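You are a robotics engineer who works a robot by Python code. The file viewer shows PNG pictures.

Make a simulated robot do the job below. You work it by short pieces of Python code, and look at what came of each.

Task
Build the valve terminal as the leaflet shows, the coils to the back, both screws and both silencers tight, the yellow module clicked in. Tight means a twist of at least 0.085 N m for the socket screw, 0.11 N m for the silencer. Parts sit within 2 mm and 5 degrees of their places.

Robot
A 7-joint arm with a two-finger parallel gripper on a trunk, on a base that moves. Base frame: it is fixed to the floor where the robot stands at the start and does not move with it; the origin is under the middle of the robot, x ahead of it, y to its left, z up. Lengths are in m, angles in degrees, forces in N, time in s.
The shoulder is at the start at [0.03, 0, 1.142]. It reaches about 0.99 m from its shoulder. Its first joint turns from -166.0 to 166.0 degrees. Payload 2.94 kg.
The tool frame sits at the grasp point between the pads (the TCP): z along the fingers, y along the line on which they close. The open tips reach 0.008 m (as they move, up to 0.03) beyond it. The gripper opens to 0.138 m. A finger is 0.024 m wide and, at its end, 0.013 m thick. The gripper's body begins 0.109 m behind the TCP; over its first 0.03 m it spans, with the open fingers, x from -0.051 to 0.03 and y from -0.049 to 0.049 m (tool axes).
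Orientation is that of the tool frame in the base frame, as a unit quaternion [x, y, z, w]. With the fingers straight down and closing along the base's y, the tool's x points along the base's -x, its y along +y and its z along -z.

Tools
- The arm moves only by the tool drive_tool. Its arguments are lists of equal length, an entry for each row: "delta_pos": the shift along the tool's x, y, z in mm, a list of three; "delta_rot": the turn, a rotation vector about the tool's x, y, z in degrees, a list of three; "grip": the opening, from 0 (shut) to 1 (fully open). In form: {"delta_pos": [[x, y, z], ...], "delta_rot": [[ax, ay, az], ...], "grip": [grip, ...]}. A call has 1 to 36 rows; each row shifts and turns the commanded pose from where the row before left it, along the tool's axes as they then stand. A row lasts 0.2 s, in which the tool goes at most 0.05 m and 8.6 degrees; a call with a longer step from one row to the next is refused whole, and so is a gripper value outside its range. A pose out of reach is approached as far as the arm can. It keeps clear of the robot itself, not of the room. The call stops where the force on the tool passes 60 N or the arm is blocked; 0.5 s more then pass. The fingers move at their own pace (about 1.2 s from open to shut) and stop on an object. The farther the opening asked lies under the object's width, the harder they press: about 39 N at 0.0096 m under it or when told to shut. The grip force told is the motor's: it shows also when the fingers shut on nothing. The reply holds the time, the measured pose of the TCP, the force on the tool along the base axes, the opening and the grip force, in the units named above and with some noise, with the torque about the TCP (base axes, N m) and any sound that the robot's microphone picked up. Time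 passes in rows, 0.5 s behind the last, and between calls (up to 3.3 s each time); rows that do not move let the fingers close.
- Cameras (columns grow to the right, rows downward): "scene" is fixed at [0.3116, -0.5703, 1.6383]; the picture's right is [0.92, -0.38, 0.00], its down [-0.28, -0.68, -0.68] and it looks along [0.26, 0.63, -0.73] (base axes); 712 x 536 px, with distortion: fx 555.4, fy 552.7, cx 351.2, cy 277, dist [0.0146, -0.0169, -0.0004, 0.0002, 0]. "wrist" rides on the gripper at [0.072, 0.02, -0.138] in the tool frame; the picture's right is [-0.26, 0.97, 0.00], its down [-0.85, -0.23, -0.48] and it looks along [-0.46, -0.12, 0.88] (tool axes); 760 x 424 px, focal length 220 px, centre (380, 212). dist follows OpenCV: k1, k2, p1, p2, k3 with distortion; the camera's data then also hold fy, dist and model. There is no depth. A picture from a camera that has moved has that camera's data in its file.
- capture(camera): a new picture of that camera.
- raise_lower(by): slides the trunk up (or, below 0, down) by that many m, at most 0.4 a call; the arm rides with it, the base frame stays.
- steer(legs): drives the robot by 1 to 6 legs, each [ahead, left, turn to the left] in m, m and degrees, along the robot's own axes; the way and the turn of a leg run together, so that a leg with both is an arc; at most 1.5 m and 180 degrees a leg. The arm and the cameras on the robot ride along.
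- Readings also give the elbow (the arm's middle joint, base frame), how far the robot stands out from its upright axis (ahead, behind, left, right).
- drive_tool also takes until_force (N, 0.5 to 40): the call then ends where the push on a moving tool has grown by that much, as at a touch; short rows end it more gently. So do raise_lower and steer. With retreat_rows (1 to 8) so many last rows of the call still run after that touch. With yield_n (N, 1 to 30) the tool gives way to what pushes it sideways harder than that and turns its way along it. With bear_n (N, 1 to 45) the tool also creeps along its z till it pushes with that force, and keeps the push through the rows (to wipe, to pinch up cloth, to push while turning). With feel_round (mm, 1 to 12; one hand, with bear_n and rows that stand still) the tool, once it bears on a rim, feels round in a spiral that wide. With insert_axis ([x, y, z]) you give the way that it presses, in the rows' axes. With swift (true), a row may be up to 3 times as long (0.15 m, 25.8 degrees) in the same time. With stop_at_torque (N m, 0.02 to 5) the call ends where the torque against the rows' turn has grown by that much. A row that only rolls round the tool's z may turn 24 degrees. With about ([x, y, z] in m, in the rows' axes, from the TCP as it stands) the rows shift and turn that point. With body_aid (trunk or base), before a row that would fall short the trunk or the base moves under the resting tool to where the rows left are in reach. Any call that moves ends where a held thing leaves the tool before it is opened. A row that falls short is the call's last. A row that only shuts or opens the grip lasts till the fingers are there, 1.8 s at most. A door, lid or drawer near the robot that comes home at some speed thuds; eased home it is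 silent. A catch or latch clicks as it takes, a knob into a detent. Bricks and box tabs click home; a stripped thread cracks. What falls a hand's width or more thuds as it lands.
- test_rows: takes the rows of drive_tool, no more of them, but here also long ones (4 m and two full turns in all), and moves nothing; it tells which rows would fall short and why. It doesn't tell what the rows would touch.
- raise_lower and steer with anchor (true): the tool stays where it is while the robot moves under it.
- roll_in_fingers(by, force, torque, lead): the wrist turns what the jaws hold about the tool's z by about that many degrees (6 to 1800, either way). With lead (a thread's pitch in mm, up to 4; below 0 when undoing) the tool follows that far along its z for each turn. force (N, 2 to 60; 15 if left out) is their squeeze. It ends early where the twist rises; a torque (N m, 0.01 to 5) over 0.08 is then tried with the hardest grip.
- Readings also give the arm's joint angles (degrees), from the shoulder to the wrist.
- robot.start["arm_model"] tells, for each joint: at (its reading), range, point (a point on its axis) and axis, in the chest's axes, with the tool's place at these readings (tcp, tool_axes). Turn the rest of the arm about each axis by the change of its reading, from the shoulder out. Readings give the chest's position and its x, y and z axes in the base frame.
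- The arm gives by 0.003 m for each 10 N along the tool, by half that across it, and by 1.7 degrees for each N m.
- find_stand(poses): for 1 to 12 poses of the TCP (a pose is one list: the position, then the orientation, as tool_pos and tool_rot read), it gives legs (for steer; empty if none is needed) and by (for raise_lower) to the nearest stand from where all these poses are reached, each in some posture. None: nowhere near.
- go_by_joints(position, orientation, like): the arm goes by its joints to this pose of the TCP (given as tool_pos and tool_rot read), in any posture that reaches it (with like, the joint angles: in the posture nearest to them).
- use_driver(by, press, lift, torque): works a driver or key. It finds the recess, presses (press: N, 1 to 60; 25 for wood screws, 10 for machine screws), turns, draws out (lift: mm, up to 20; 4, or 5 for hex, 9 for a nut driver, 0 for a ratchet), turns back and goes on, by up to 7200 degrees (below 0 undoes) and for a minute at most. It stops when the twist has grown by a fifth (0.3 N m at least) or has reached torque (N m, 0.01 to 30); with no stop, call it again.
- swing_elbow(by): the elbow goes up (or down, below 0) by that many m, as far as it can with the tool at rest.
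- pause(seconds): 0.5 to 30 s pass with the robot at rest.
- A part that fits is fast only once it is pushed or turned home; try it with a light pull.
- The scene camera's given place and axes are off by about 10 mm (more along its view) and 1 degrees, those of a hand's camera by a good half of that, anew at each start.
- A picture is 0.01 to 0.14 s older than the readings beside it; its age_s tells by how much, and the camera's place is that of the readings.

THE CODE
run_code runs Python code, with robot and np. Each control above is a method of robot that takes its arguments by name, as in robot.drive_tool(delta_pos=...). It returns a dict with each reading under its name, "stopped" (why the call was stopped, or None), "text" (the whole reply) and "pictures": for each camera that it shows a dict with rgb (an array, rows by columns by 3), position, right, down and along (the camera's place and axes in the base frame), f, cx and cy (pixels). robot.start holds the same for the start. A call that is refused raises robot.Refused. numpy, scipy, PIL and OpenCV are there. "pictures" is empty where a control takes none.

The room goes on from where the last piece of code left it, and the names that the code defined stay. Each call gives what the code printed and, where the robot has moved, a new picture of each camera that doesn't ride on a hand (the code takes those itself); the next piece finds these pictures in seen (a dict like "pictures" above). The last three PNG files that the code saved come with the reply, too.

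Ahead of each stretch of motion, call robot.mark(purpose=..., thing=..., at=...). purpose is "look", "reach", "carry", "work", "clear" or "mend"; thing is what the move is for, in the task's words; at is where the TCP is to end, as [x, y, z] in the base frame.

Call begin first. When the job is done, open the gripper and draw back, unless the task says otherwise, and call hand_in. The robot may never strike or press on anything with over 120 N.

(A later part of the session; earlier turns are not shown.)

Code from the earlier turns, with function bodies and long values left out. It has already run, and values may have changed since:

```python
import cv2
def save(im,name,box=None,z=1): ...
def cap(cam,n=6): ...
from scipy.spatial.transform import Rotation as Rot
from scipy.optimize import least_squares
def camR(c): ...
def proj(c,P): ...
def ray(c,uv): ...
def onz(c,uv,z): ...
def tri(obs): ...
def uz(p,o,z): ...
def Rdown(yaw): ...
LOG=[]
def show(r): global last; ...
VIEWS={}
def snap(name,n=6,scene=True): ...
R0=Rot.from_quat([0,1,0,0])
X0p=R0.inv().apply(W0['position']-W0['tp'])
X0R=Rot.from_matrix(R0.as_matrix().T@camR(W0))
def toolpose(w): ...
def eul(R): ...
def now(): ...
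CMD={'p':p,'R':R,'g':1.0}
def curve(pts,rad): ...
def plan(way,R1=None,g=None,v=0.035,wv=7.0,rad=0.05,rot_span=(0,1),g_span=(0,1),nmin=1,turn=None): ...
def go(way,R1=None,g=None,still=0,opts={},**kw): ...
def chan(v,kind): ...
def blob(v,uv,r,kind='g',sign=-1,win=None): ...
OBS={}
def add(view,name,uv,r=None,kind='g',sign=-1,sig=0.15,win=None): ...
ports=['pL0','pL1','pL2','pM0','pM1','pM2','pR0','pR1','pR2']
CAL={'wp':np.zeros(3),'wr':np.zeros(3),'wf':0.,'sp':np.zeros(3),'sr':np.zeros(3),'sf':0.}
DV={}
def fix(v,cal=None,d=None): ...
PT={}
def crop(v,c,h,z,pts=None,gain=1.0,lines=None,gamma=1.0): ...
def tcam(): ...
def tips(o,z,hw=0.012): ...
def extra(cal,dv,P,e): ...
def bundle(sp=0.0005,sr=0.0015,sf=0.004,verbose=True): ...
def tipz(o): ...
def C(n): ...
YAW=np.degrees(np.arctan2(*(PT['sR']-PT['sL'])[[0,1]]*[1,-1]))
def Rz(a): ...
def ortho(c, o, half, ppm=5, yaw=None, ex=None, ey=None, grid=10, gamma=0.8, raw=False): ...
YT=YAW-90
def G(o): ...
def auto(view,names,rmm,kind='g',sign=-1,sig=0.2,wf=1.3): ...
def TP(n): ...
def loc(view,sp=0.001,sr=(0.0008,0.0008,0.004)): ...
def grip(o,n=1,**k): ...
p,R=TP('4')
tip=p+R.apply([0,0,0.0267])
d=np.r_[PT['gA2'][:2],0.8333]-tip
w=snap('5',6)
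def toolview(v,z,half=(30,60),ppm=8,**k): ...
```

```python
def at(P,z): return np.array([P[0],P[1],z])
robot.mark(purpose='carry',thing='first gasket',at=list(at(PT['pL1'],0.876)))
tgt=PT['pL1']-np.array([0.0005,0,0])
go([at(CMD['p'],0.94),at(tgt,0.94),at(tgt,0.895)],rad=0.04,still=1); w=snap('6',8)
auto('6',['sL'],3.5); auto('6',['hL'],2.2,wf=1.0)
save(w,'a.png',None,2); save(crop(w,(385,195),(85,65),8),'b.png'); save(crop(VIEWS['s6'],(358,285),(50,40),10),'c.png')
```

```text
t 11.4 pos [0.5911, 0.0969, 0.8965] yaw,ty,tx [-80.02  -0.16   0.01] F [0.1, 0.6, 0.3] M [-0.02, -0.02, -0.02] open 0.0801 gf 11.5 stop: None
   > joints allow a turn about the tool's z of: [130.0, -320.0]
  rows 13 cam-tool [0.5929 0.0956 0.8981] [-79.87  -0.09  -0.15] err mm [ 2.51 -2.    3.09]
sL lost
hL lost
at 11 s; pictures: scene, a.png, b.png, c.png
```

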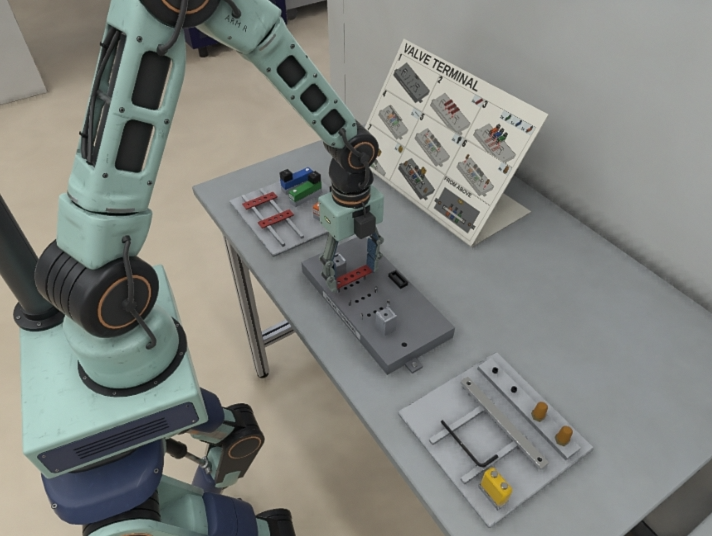

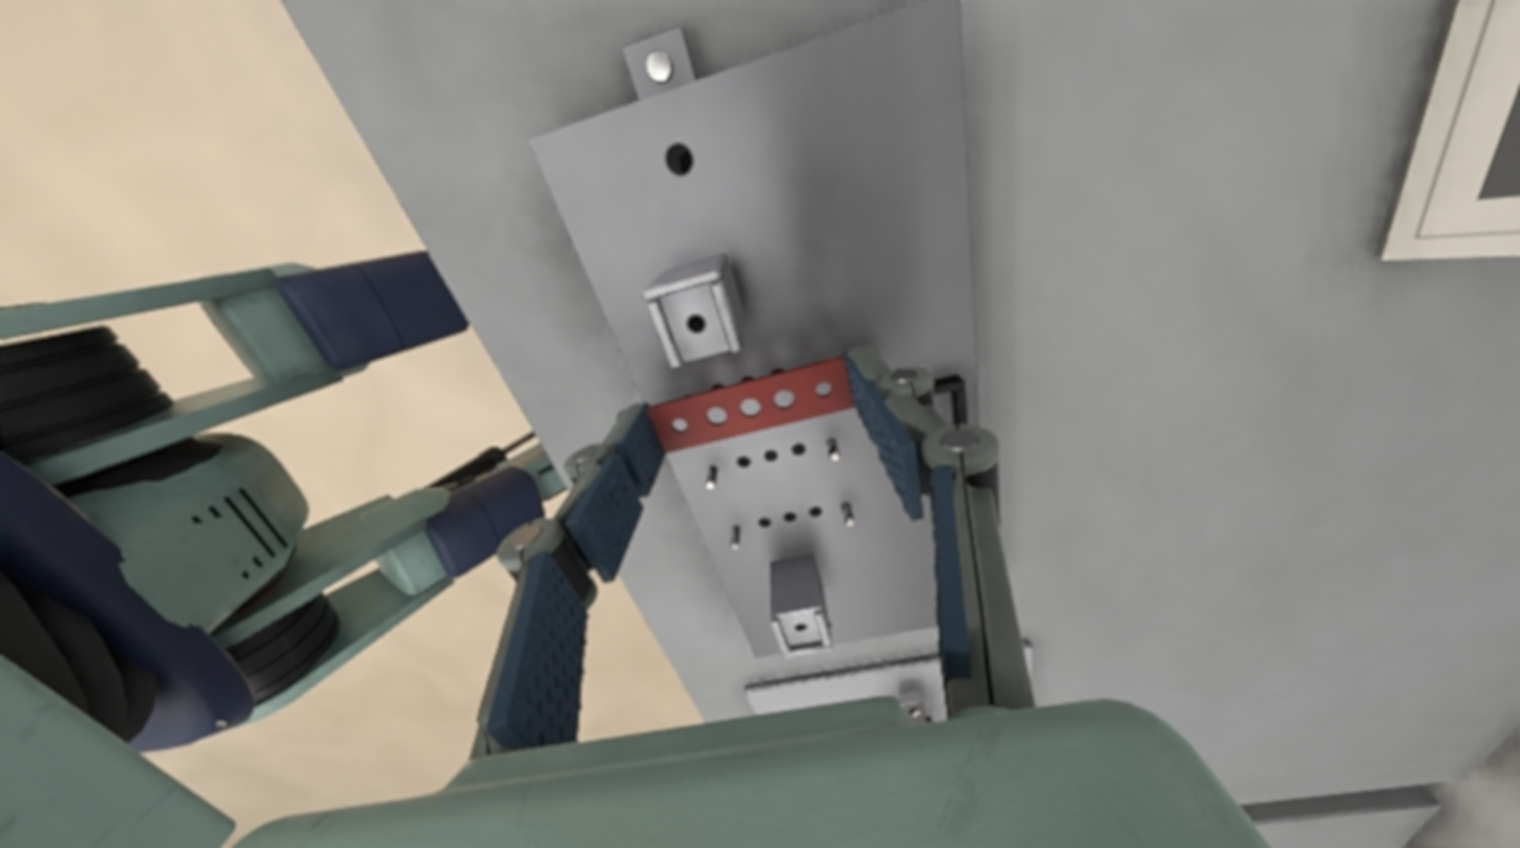

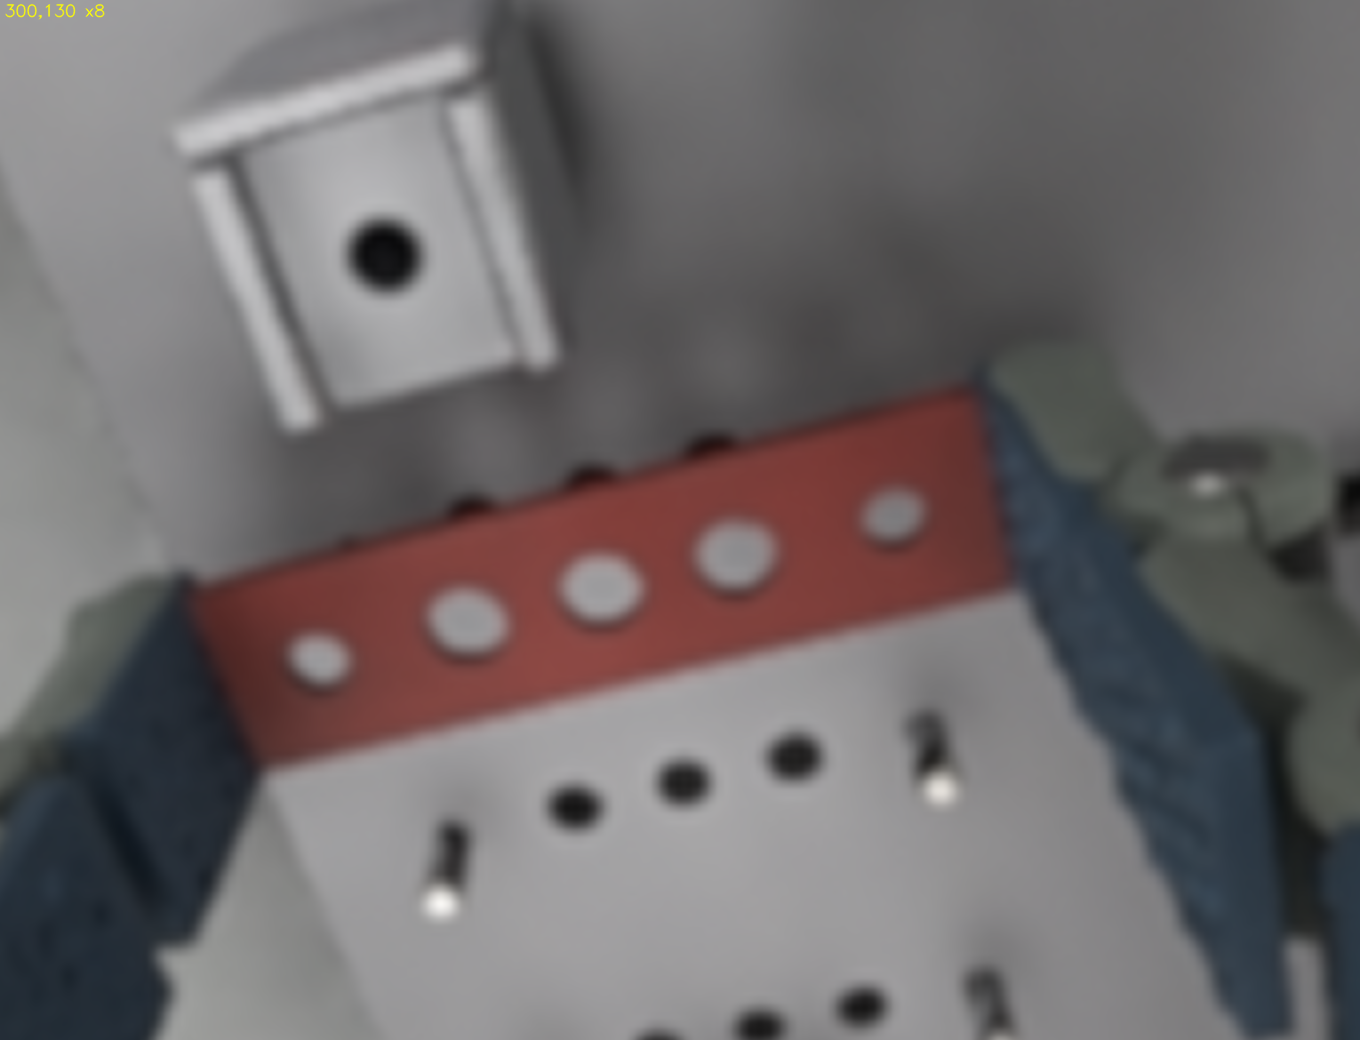

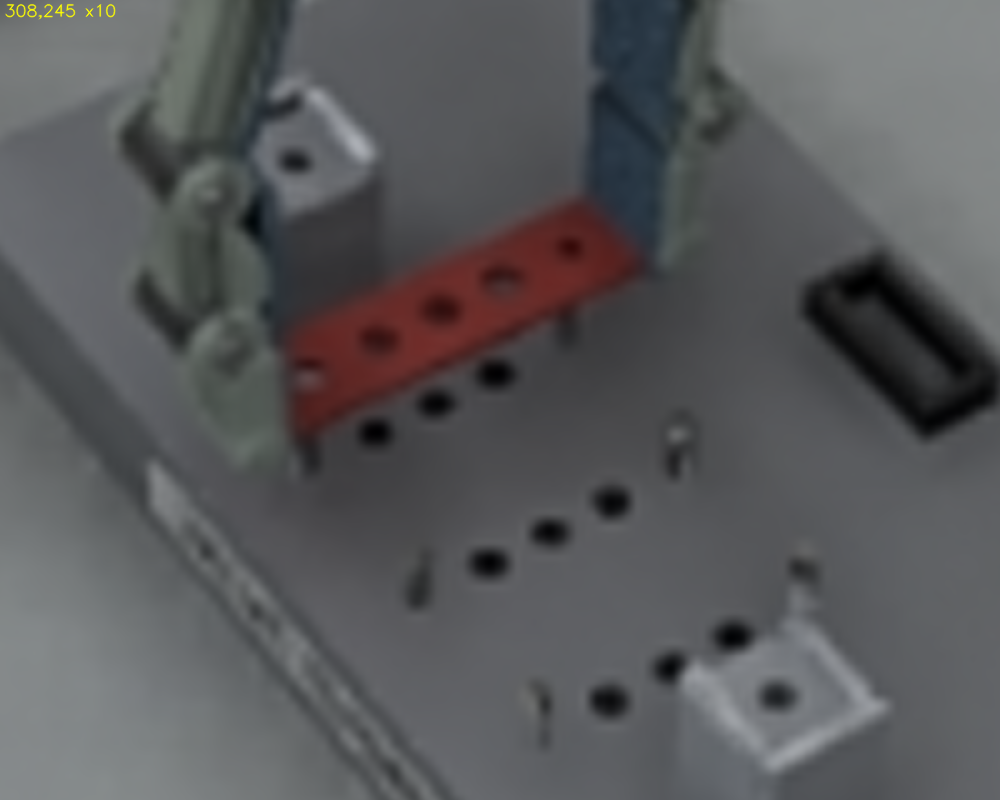

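```python
for n,p,r in [('sL',(679,159),7),('hL',(696,323),4.5),('pM0',(743,461),3),('pM1',(770,455),3),('pM2',(798,449),3),('pR0',(764,522),2.7),('pR1',(789,517),2.7),('pR2',(815,511),2.7),('hR',(800,627),2)]:
    add('6',n,uz(p,(0,0),2),r,win=r*1.3+2 if n!='hR' else 4); print(n,OBS['6',n][0]-proj(C('6'),PT[n])[0])
loc('6',sp=0.002)
bundle(sp=0.001,verbose=False)
p,R=loc('6',sp=0.002,sr=(.002,.002,.004))
def held_holes(view,z=0.0235):
    tc=tcam(); out=[]
    for y,r in [(-.03,3.3),(-.014,4.3),(0,4.3),(.014,4.3),(.03,3.3)]:
        u=proj(tc,[0,y,z])[0]; b=blob(VIEWS[view],u,r,'red',-1,r*1.3+2); out.append(onz(tc,b,z))
    return np.array(out)
h=held_holes('6'); print(h*1000, held_holes('5')*1000)
for n in ports+['sL','sR','hL','hR']: print(n,(Rz(-YAW).apply(PT[n]-PT['pM1'])*1000).round(2))
print(PT['pM1'])
for q in [(441,903),(940,790)]:
    print([(z,(Rz(-YAW).apply(onz(C('6'),uz(q,(300,130),8),PT['pM1'][2]+z)-PT['pM1'])*1000).round(1)[:2]) for z in (0.012,0.014,0.016)])
print((Rz(-YAW).apply(p+R.apply(h)-PT['pL1'])*1000).round(2))
```

```text
sL [1.2031 2.9622]
hL [1.3838 3.0556]
pM0 [0.97   2.1595]
pM1 [0.9504 2.3233]
pM2 [0.9845 2.2304]
pR0 [0.9157 2.2098]
pR1 [0.842  2.1019]
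pR2 [0.9217 2.2207]
hR [0.9964 2.5803]
loc 6 [-0.78  1.81 -1.28  0.55 -0.02 -0.07] rms 0.07 true [592.12  97.47 896.76] [-79.88  -0.09  -0.12] true-cmd [ 1.72 -0.12  1.76]
cost 27.546339356798008 244
wp [0.96 4.77 1.84] +- [0.49 0.38 0.9 ]
wr [-0.    9.05  1.36] +- [1.78 1.57 1.54]
wf -1.6 +- 2.5
sp [ 0.82 -0.15  7.19] +- [2.47 3.61 3.54]
sr [  1.77   5.52 -10.71] +- [2.11 2.14 2.01]
sf -1.73 +- 3.83
hw 11.8 +- 0.1
do 0.92 +- 0.48
z1 8.0 +- 0.5
z2 18.57 +- 0.61
z3 24.03 +- 0.64
0 rms 0.067 [ 0.02  0.65 -0.37 -0.05 -0.3  -0.3 ] []
1 rms 0.06 [ 0.11 -0.29  0.56 -0.   -0.37 -2.27] []
2 rms 0.046 [-0.07 -0.47  0.28  0.15  0.2   5.88] []
3 rms 0.062 [ 0.67  0.13 -0.31 -1.27  0.3   1.87] []
4 rms 0.032 [ 0.28 -1.24  0.64  0.02  0.07 -0.22] []
5 rms 0.042 [-0.5  -0.1  -0.08  0.38 -0.02 -2.16] []
6 rms 0.031 [-0.52  1.42 -0.79  1.11 -0.    0.02] []
s0 rms 0.046 [0.] []
s1 rms 0.079 [0.] []
loc 6 [-0.55  1.43 -0.8   1.06 -0.17  0.06] rms 0.03 true [592.37  97.15 897.2 ] [-79.87  -0.1   -0.09] true-cmd [ 1.98 -0.43  2.2 ]
[[ -0.3623 -30.3689  23.5   ]
 [ -0.2168 -14.3113  23.5   ]
 [ -0.1928  -0.1855  23.5   ]
 [ -0.1594  13.7753  23.5   ]
 [ -0.0904  29.7799  23.5   ]] [[ -0.5779 -30.5079  23.5   ]
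 [ -0.45   -14.5418  23.5   ]
 [ -0.3129  -0.2783  23.5   ]
 [ -0.2899  13.7706  23.5   ]
 [ -0.207   29.8312  23.5   ]]
pL0 [-13.95  40.02   0.  ]
pL1 [ 0.12 39.93  0.01]
pL2 [14.18 39.99  0.02]
pM0 [-14.03  -0.05   0.01]
pM1 [0. 0. 0.]
pM2 [14.04 -0.11  0.02]
pR0 [-14.01 -40.14   0.01]
pR1 [  0.04 -40.13   0.01]
pR2 [ 14.06 -40.13   0.01]
sL [ -0.07 130.06  -0.01]
sR [  -0.14 -130.02   -0.02]
hL [-6.08 80.   36.68]
hR [ -6.19 -80.09  36.8 ]
[0.598  0.0579 0.8488]
[(0.012, array([-30.7,  -1.5])), (0.014, array([-30.1,  -0.2])), (0.016, array([-29.4,   1.1]))]
[(0.012, array([30.1, -1.5])), (0.014, array([30. , -0.2])), (0.016, array([30. ,  1.1]))]
[[-29.13  -0.71  24.86]
 [-13.07  -0.57  24.88]
 [  1.06  -0.54  24.9 ]
 [ 15.02  -0.51  24.92]
 [ 31.02  -0.44  24.94]]
at 11 s; pictures: none, as the robot has not moved
```

```python
O=PT['pM1'].copy()+Rz(YAW).apply([0,-0.00005,0])
def B(x,y,z=0): return O+Rz(YAW).apply(np.array([x,y,z])/1000)
def toB(P): return Rz(-YAW).apply(np.array(P)-O)*1000
RAD={**{n:3.0 for n in ports},'sL':4.5,'sR':4.5,'hL':2.4,'hR':2.4}
def locate(view,names,search=6,quiet=True):
    DV.pop(view,None); c=C(view); g=chan(c,'g'); 
    for k in [k for k in OBS if k[0]==view]: del OBS[k]
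    names=[n for n in names if (lambda u:12<u[0]<748 and 12<u[1]<345)(proj(c,PT[n])[0])]
    U=proj(c,np.array([PT[n] for n in names])); rs=[max(1.6,RAD[n]*1e-3*c['f']/((PT[n]-c['position'])@c['along'])) for n in names]
    lg=np.log(g+10); sc=0
    for u,r in zip(U,rs):
        d=cv2.GaussianBlur(lg,(0,0),r*0.5)-cv2.GaussianBlur(lg,(0,0),r*1.2)
        sc=sc+cv2.getRectSubPix(d,(2*search+1,2*search+1),tuple(map(float,u)))
    iy,ix=np.unravel_index(np.argmin(sc),sc.shape); off=np.array([ix,iy])-search
    for n,u,r in zip(names,U,rs):
        try: b=blob(c,u+off,r,'g',-1,r*1.25+1.8)
        except Exception: continue
        if np.linalg.norm(b-u-off)<1.8: OBS[view,n]=(b,0.15)
    import io,contextlib
    with contextlib.redirect_stdout(io.StringIO()): loc(view,sp=0.002,sr=(.0012,.0012,.004))
    for n in names:
        if (view,n) in OBS and np.linalg.norm(proj(C(view),PT[n])[0]-OBS[view,n][0])>0.4: del OBS[view,n]
    print('used',[n for n in names if (view,n) in OBS])
    return loc(view,sp=0.002,sr=(.0012,.0012,.004))
def dB(x,y,z): return Rz(YAW).apply(np.array([x,y,z])/1000)
go(CMD['p']+dB(-1.0,0.5,-8),v=0.005,still=1); w=snap('7',6)
p,R=locate('7',ports[3:]+['sL','hL','hR']); h=held_holes('7'); print(toB(p+R.apply(h)).round(2))
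save(crop(w,(385,195),(85,65),8),'b.png'); save(crop(VIEWS['s7'],(358,285),(50,40),10),'c.png')
```

```text
t 12.1 pos [0.5892, 0.0964, 0.8878] yaw,ty,tx [-80.02  -0.25  -0.06] F [0.7, 0.2, 0.0] M [-0.04, 0.01, 0.0] open 0.0801 gf 11.9 stop: None
   > joints allow a turn about the tool's z of: [130.0, -320.0]
  rows 3 cam-tool [0.5908 0.0973 0.8881] [-79.93  -0.12  -0.05] err mm [ 1.48 -0.57  1.05]
used ['pM0', 'pM1', 'pM2', 'pR0', 'pR1', 'pR2', 'sL', 'hL', 'hR']
loc 7 [-0.32  0.39  0.88 -0.08 -0.37 -0.81] rms 0.05 true [590.47  97.73 888.93] [-79.97  -0.14  -0.06] true-cmd [ 1.15 -0.18  1.93]
[[-30.67  40.24  16.57]
 [-14.65  40.25  16.61]
 [ -0.53  40.32  16.64]
 [ 13.41  40.33  16.67]
 [ 29.38  40.35  16.71]]
at 12 s; pictures: scene, b.png, c.png
```

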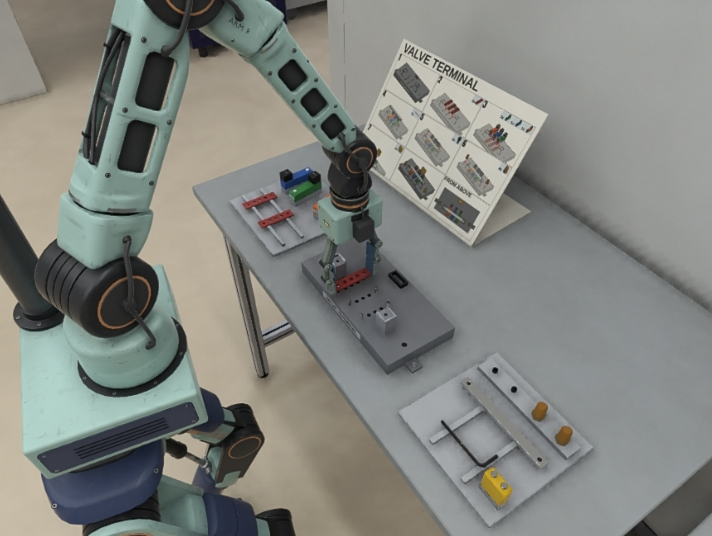

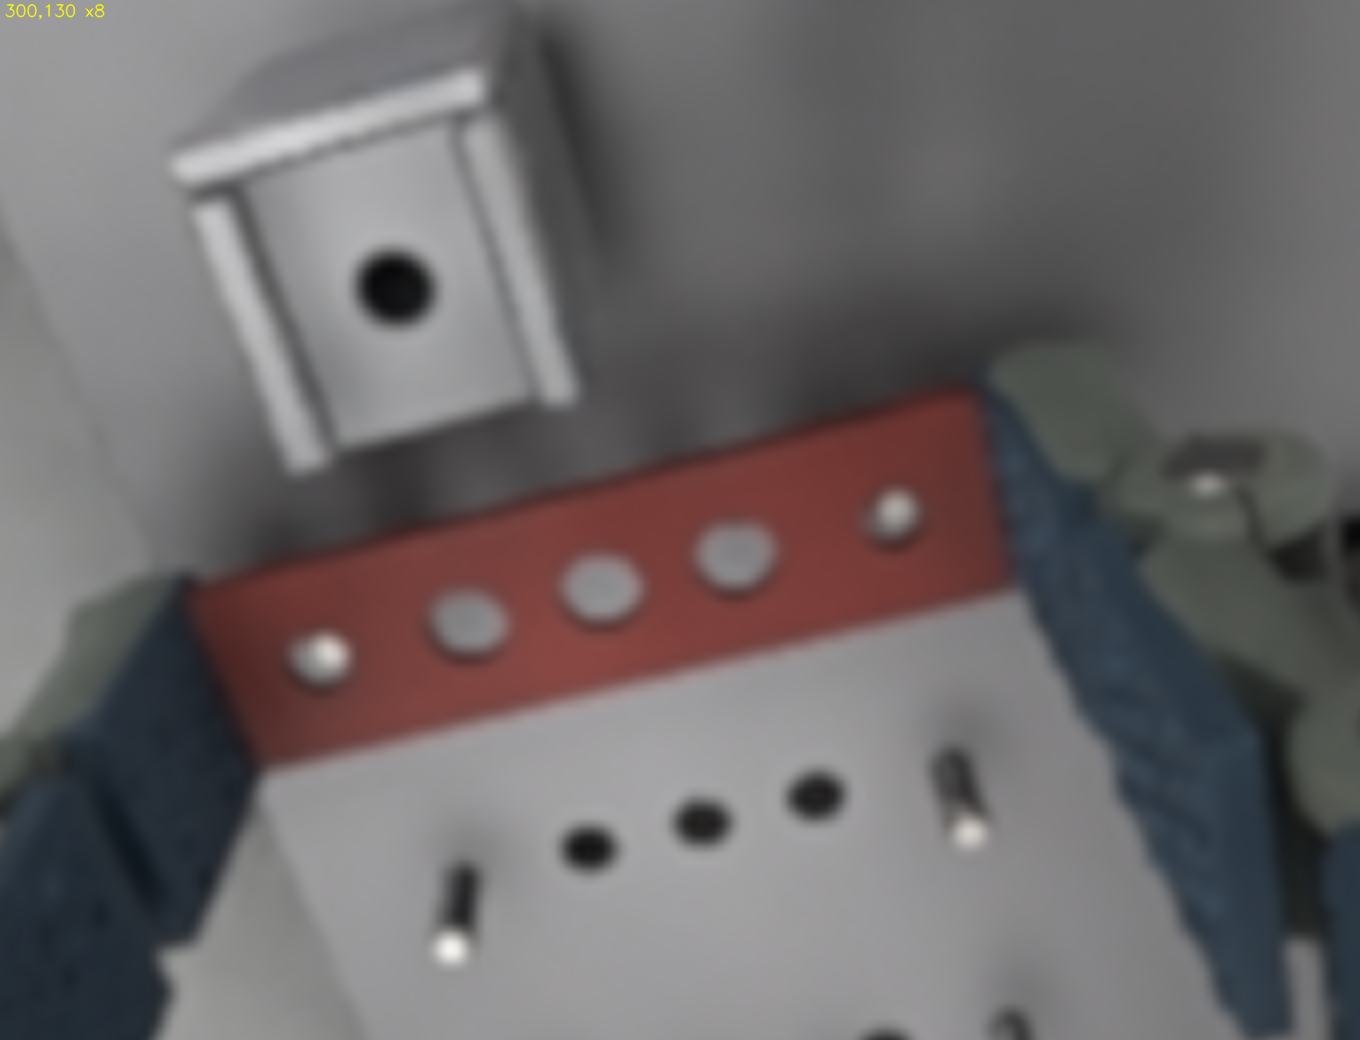

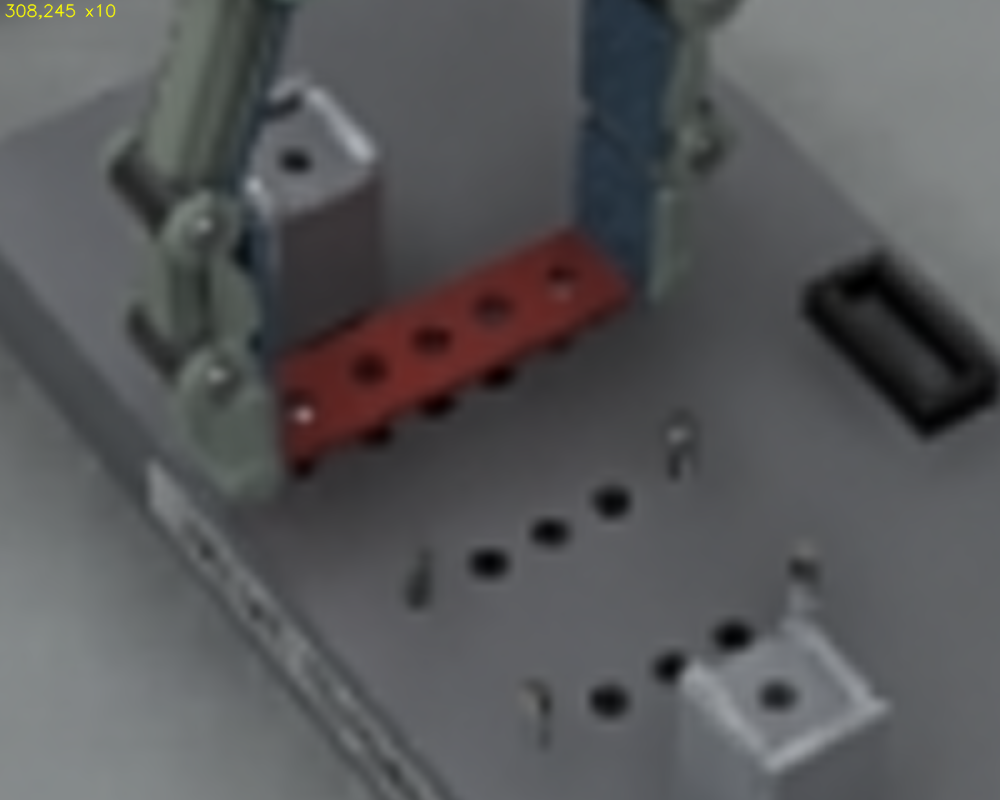

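```python
go([CMD['p']+dB(0.45,-0.2,-2),CMD['p']+dB(0.45,-0.2,-15)],v=0.003,rad=0.001,opts=dict(until_force=3)); w=snap('8',6)
p,R=locate('8',ports[3:]+['sL','hL','hR']); print('tips',toB(p+R.apply([0,0,tipz(0.08)])))
save(crop(w,(385,195),(85,65),8),'b.png'); save(crop(VIEWS['s8'],(358,285),(50,40),10),'c.png')
```

```text
t 13.9 pos [0.5906, 0.0951, 0.8779] yaw,ty,tx [-80.02  -0.16   0.01] F [-1.3, 0.7, 1.5] M [-0.01, 0.03, 0.02] open 0.0801 gf 11.6 stop: stopped in row 7: the force on the tool changed by as much as was asked; the commanded pose now lies on the row's line, as far along as the tool got
   > joints allow a turn about the tool's z of: [130.0, -320.0]
   > stopped in row 7: the force on the tool changed by as much as was asked; the commanded pose now lies on the row's line, as far along as the tool got
  rows 7 cam-tool [0.5922 0.0967 0.8765] [-79.96  -0.12  -0.05] err mm [ 2.44 -1.13  4.55]
used ['pM0', 'pM1', 'pM2', 'pR0', 'pR1', 'pR2', 'sL', 'hL', 'hR']
loc 8 [-0.64  0.18  0.81  0.23 -0.28 -0.05] rms 0.05 true [591.64  96.86 877.34] [-79.97  -0.13  -0.03] true-cmd [-0.6   0.21  0.79]
tips [ 0.6076 39.4939  2.0307]
at 14 s; pictures: scene, b.png, c.png
```

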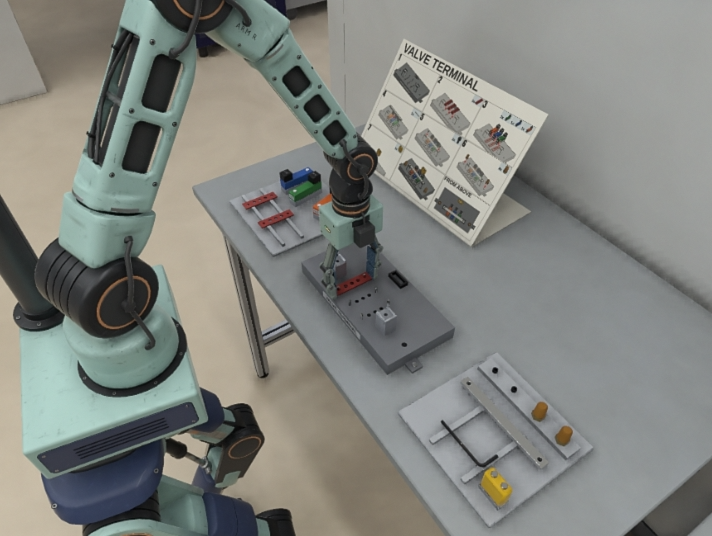

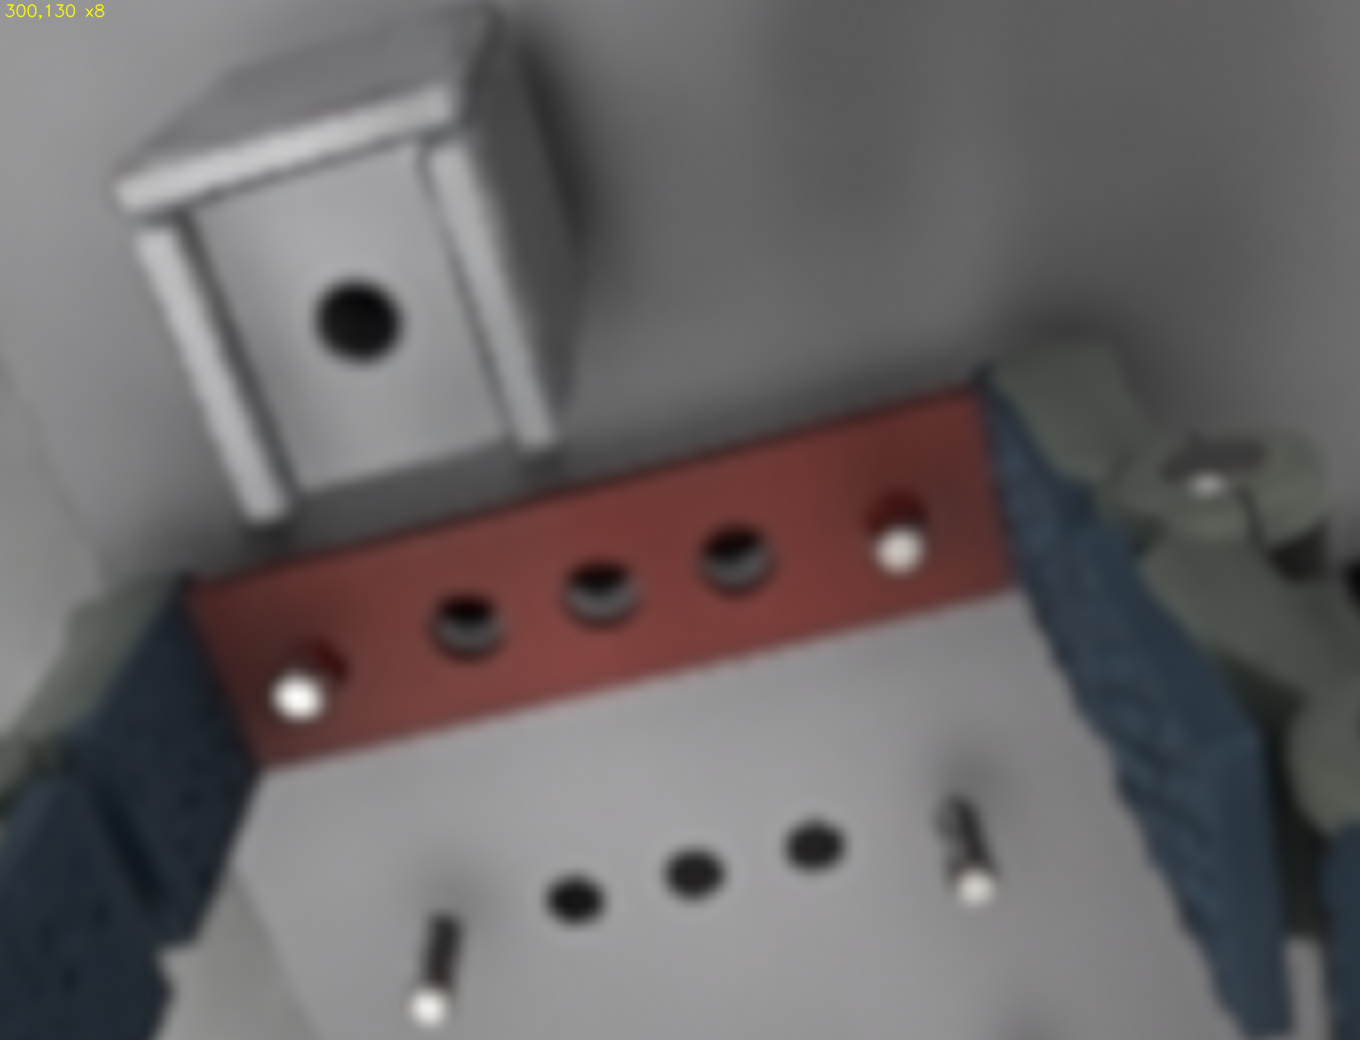

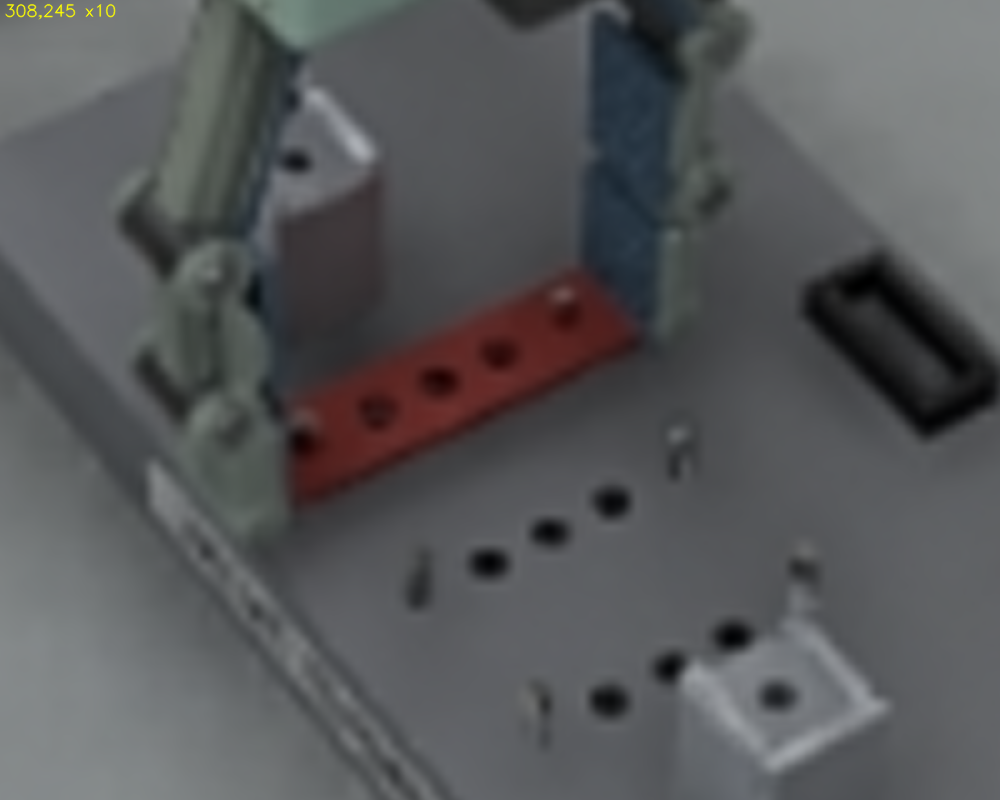

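```python
def go(way,R1=None,g=None,still=0,opts={},**kw):
    if np.ndim(way)==1: way=[way]
    p0,Ra=CMD['p'].copy(),CMD['R']
    rows,p,R,g=plan(way,R1,g,**kw)
    for i in range(still):
        rows['delta_pos'].append([0,0,0]);rows['delta_rot'].append([0,0,0]);rows['grip'].append(float(g))
    n=len(rows['grip'])
    for i in range(0,n,36):
        r=robot.drive_tool(**{k:v[i:i+36] for k,v in rows.items()},**opts)
        if r['stopped']: break
    show(r); CMD.update(p=p,R=R,g=g)
    if r['stopped'] or 'bear_n' in opts:
        pn=np.array(r['tool_pos']); Cv=curve([p0]+list(way),kw.get('rad',0.05))
        D=np.concatenate([np.linspace(a,b,200) for a,b in zip(Cv[:-1],Cv[1:])])
        CMD['p']=D[np.argmin(np.linalg.norm(D-pn,axis=1))]
        if np.linalg.norm(CMD['p']-pn)>0.003: CMD['p']=pn
        if (R*Ra.inv()).magnitude()>0.02: CMD['R']=Rot.from_quat(r['tool_rot'])
    print('  rows',n,'cmd',(CMD['p']*1000).round(1))
    return r
def show(r):
    global last
    last=r; LOG.append({k:v for k,v in r.items() if k!='pictures'})
    print('t',r['clock'],'pos',r['tool_pos'],'yaw,ty,tx',np.round(eul(Rot.from_quat(r['tool_rot'])),2),'F',r['wrist_force'],'M',r.get('moment'),'open',r['opening'],'gf',r['gripper_force'],'j7',r['joint angles'][6])
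    known=('clock','tool_pos','tool_rot','wrist_force','moment','opening','gripper_force','joint angles','elbow','trunk travel','robot x','stands out','chest','joints allow')
    for l in r['text'].split('\n'):
        if not l.startswith(known): print('   >',l)
CMD['R']=Rot.from_euler('zyx',[-80.0,-0.12,-0.03],degrees=True)*R0; CMD['p']=np.array([0.5912,0.0971,0.8772])
go(CMD['p']+dB(-0.6,0.45,-3.5),v=0.001,opts=dict(until_force=4)); w=snap('9',6)
p,R=locate('9',ports[3:]+['sL','hL','hR']); print('tips',toB(p+R.apply([0,0,tipz(0.08)])))
save(crop(w,(385,195),(85,65),8),'b.png')
```

```text
t 15.3 pos [0.5901, 0.0961, 0.8763] yaw,ty,tx [-80.02  -0.16   0.01] F [-0.2, 0.1, 1.1] M [-0.02, 0.03, -0.01] open 0.0801 gf 11.5 j7 84.5
   > stopped in row 4: the force on the tool changed by as much as was asked; the commanded pose now lies on the row's line, as far along as the tool got
  rows 5 cmd [591.   97.2 876.2]
used ['pM0', 'pM1', 'pM2', 'pR0', 'pR1', 'pR2', 'sL', 'hL', 'hR']
loc 9 [ 0.78  0.58 -0.38  0.38 -0.47 -0.47] rms 0.05 true [590.79  97.13 877.31] [-79.95  -0.14  -0.09] true-cmd [-0.22 -0.06  1.08]
tips [-0.1765 39.8786  1.9998]
at 15 s; pictures: scene, b.png
```

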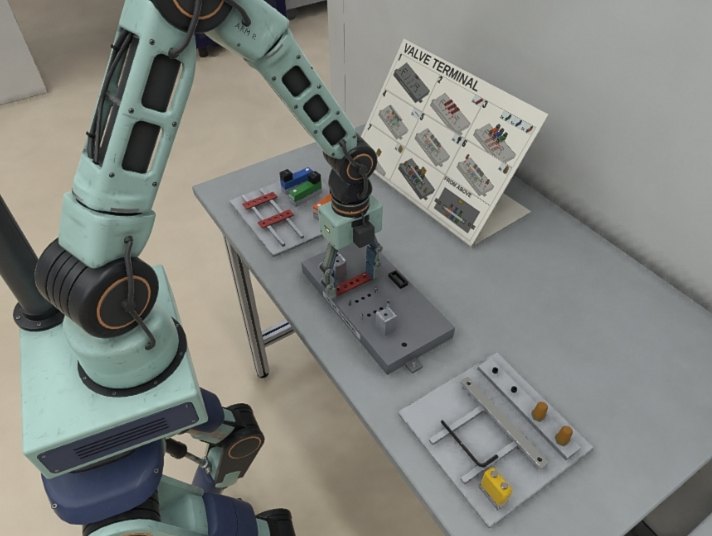

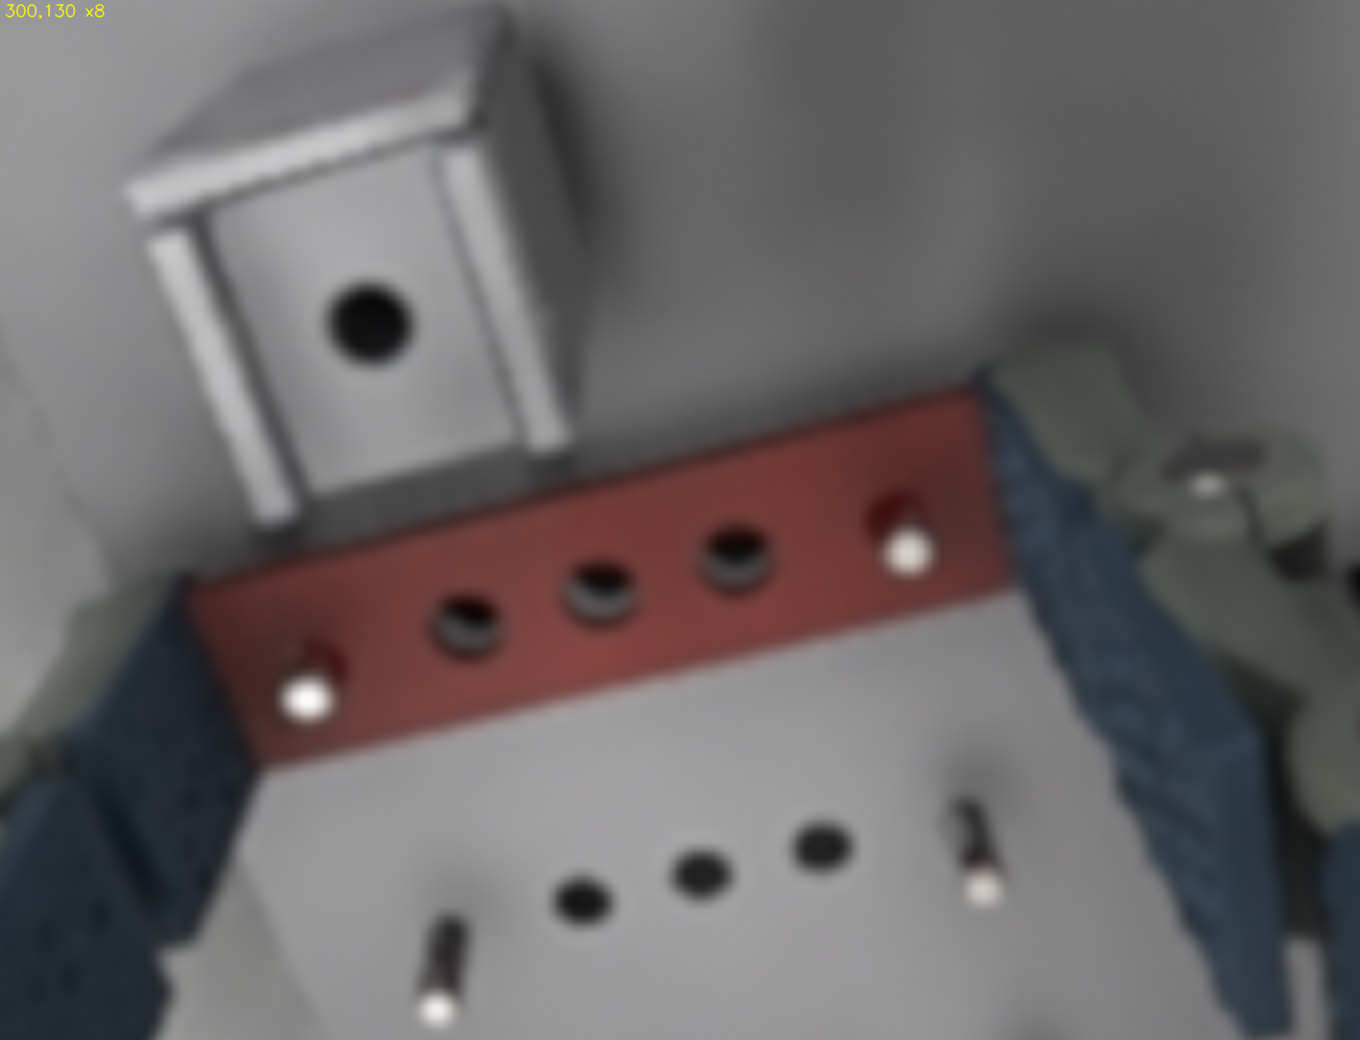

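```python
TIPX=0.002
robot.mark(purpose='clear',thing='first gasket',at=list(at(CMD['p'],0.94)))
grip(0.090)
robot.mark(purpose='reach',thing='second gasket',at=list(at(PT['gB2'],0.861)))
t=PT['gB2']-np.array([0.0003,0,0])
go([at(CMD['p'],0.94),at(t,0.94),at(t,0.876)],Rdown(YT),rad=0.04,still=1); w=snap('10',6)
def locred(view,names,others=[]):
    DV.pop(view,None); c=C(view); g=chan(c,'red'); search=6
    names=[n for n in names if (lambda u:10<u[0]<748 and 10<u[1]<345)(proj(c,PT[n])[0])]
    U=proj(c,np.array([PT[n] for n in names])); rs=[(2.6 if n[-1] in '04' else 3.5)*1e-3*c['f']/((PT[n]-c['position'])@c['along']) for n in names]; sc=0
    for u,r in zip(U,rs): sc=sc+cv2.getRectSubPix(cv2.GaussianBlur(g,(0,0),r*0.5)-cv2.GaussianBlur(g,(0,0),r*1.2),(13,13),tuple(map(float,u)))
    iy,ix=np.unravel_index(np.argmin(sc),sc.shape); off=np.array([ix,iy])-search
    for n,u,r in zip(names,U,rs):
        b=blob(c,u+off,r,'red',-1,r*1.3+2)
        if np.linalg.norm(b-u-off)<2: OBS[view,n]=(b,0.2)
    return loc(view,sp=0.002,sr=(.0012,.0012,.004))
p,R=locred('10',[f'g{a}{i}' for a in 'BC' for i in range(5) if f'g{a}{i}' in PT])
print((p+R.apply([0,0,0.0235])-PT['gB2'])*1000)
save(w,'a.png',None,2); save(crop(VIEWS['s10'],(358,285),(50,40),10),'c.png')
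```

```text
t 15.8 pos [0.5901, 0.096, 0.8763] yaw,ty,tx [-80.02  -0.16   0.01] F [0.6, -0.3, 1.1] M [0.04, 0.01, 0.0] open 0.0896 gf 0.0 j7 84.5
   > mean force: [0.07, -0.02, 0.19]
t 19.0 pos [0.5174, 0.3576, 0.877] yaw,ty,tx [-80.02  -0.25  -0.06] F [-0.2, 0.4, -0.2] M [0.01, 0.0, 0.01] open 0.0896 gf 0.0 j7 121.6
  rows 15 cmd [519.4 358.9 876. ]
loc 10 [-0.03 -0.24  0.23  0.02  0.01 -1.63] rms 0.07 true [518.05 358.94 877.33] [-79.97  -0.05  -0.16] true-cmd [-1.37  0.02  1.33]
[-1.6521 -0.0456 16.6513]
at 19 s; pictures: scene, a.png, c.png
```

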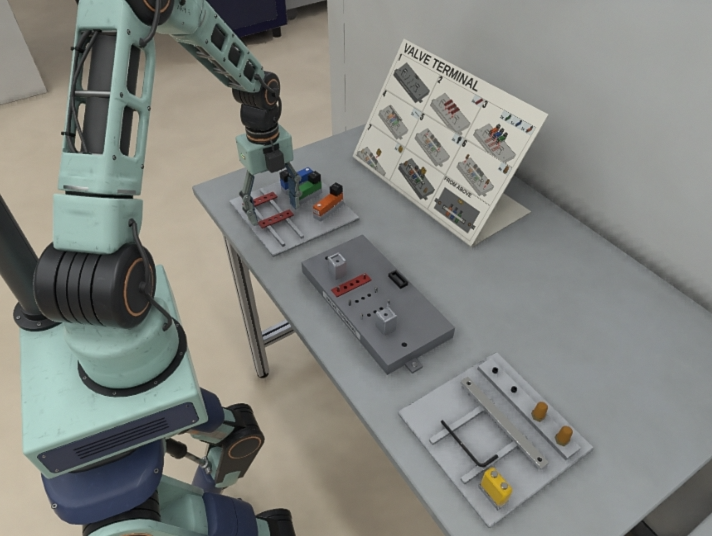

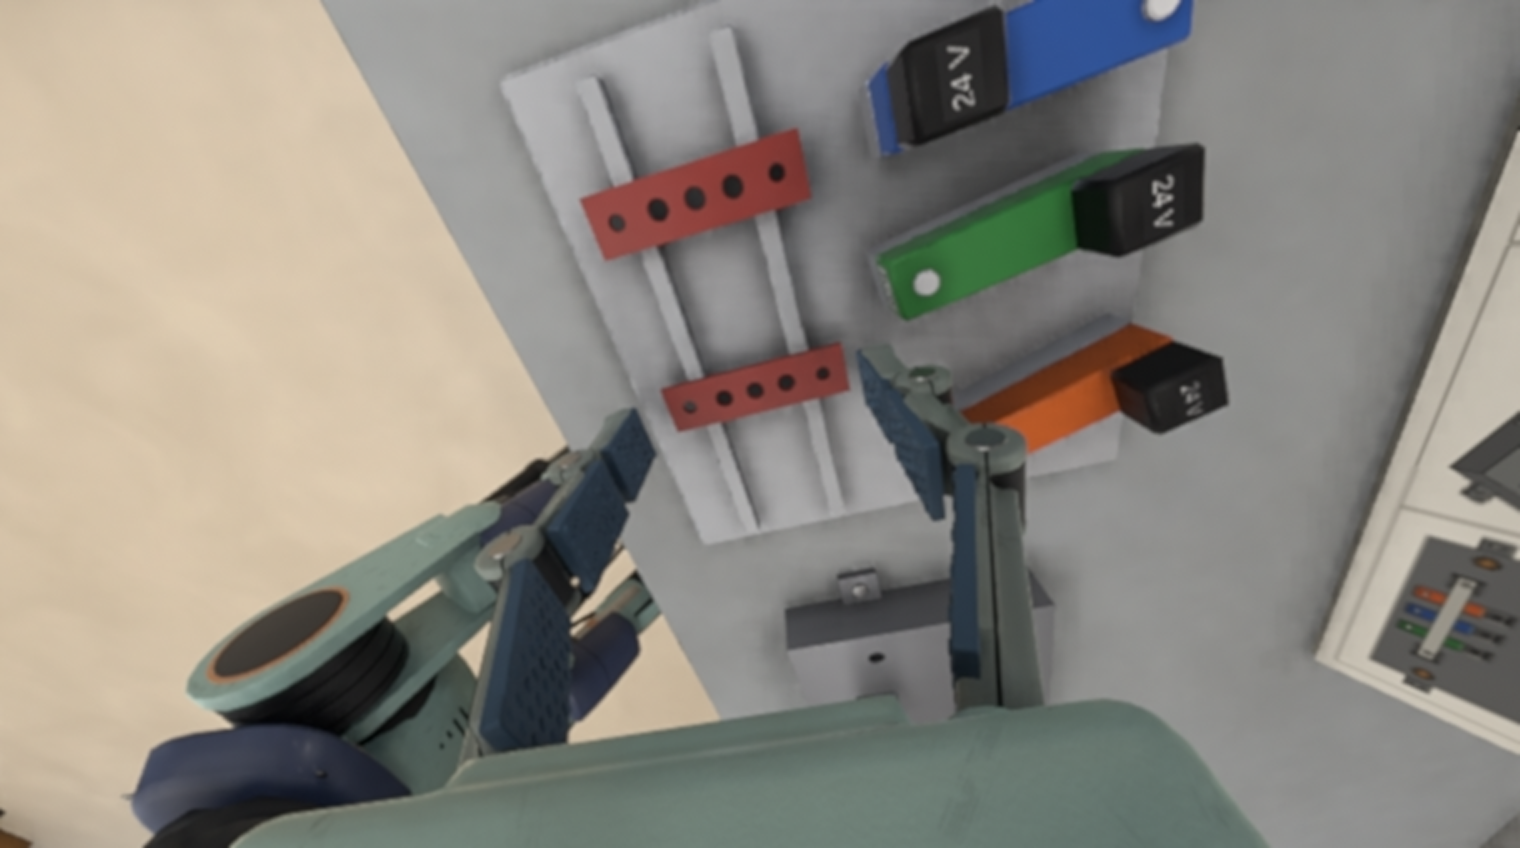

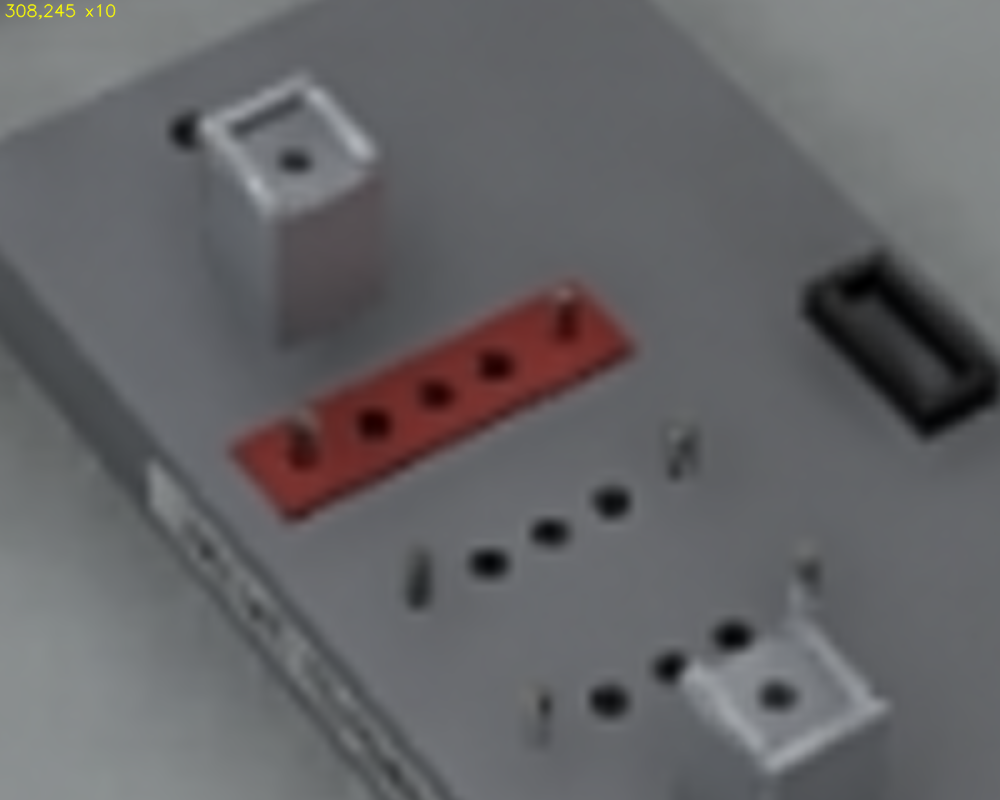

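```python
go(CMD['p']+np.array([0.0014,0,-0.0157]),g=G(0.086),v=0.008)
grip(0.0765); assert 0.078<last['opening']<0.082
t=B(0,-40)
robot.mark(purpose='carry',thing='second gasket',at=list(at(t,0.877)))
t=t-np.array([0.0008,0,0])
go([at(CMD['p'],0.94),at(t,0.94),at(t,0.892)],rad=0.035,still=1); w=snap('11',6)
p,R=locate('11',ports[3:6]+['sL','hL','hR']); h=held_holes('11',0.0245); print(h*1000); print(toB(p+R.apply(h)).round(2))
save(w,'a.png',None,2); save(crop(w,(385,195),(85,65),8),'b.png')
```

```text
t 20.0 pos [0.5184, 0.3571, 0.8605] yaw,ty,tx [-80.02  -0.16   0.01] F [0.8, -0.1, -0.9] M [0.02, 0.0, 0.02] open 0.0859 gf 0.1 j7 121.0
  rows 2 cmd [520.8 358.9 860.3]
t 20.6 pos [0.5184, 0.3571, 0.8605] yaw,ty,tx [-80.02  -0.16   0.01] F [-0.2, -0.2, -0.3] M [-0.01, -0.01, 0.02] open 0.0801 gf 12.0 j7 121.0
   > mean force: [0.18, 0.16, 0.13]
t 24.5 pos [0.6037, 0.0178, 0.8928] yaw,ty,tx [-79.86   0.13  -0.34] F [-0.7, -0.1, -0.8] M [0.01, 0.01, -0.02] open 0.0801 gf 12.4 j7 72.9
  rows 18 cmd [604.3  18.5 892. ]
used ['pM0', 'pM1', 'pM2', 'hR']
loc 11 [ 0.56 -0.31 -0.83 -0.01 -0.05  0.27] rms 0.04 true [604.2   18.83 893.  ] [-79.87  -0.03  -0.25] true-cmd [-0.08  0.34  1.  ]
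[[ -0.3801 -30.334   24.5   ]
 [ -0.2894 -14.1995  24.5   ]
 [ -0.3146  -0.1936  24.5   ]
 [ -0.3328  13.8822  24.5   ]
 [ -0.3734  29.7509  24.5   ]]
[[-31.15 -39.99  19.72]
 [-15.02 -39.9   19.71]
 [ -1.01 -39.93  19.71]
 [ 13.06 -39.95  19.7 ]
 [ 28.93 -39.99  19.7 ]]
at 25 s; pictures: scene, a.png, b.png
```

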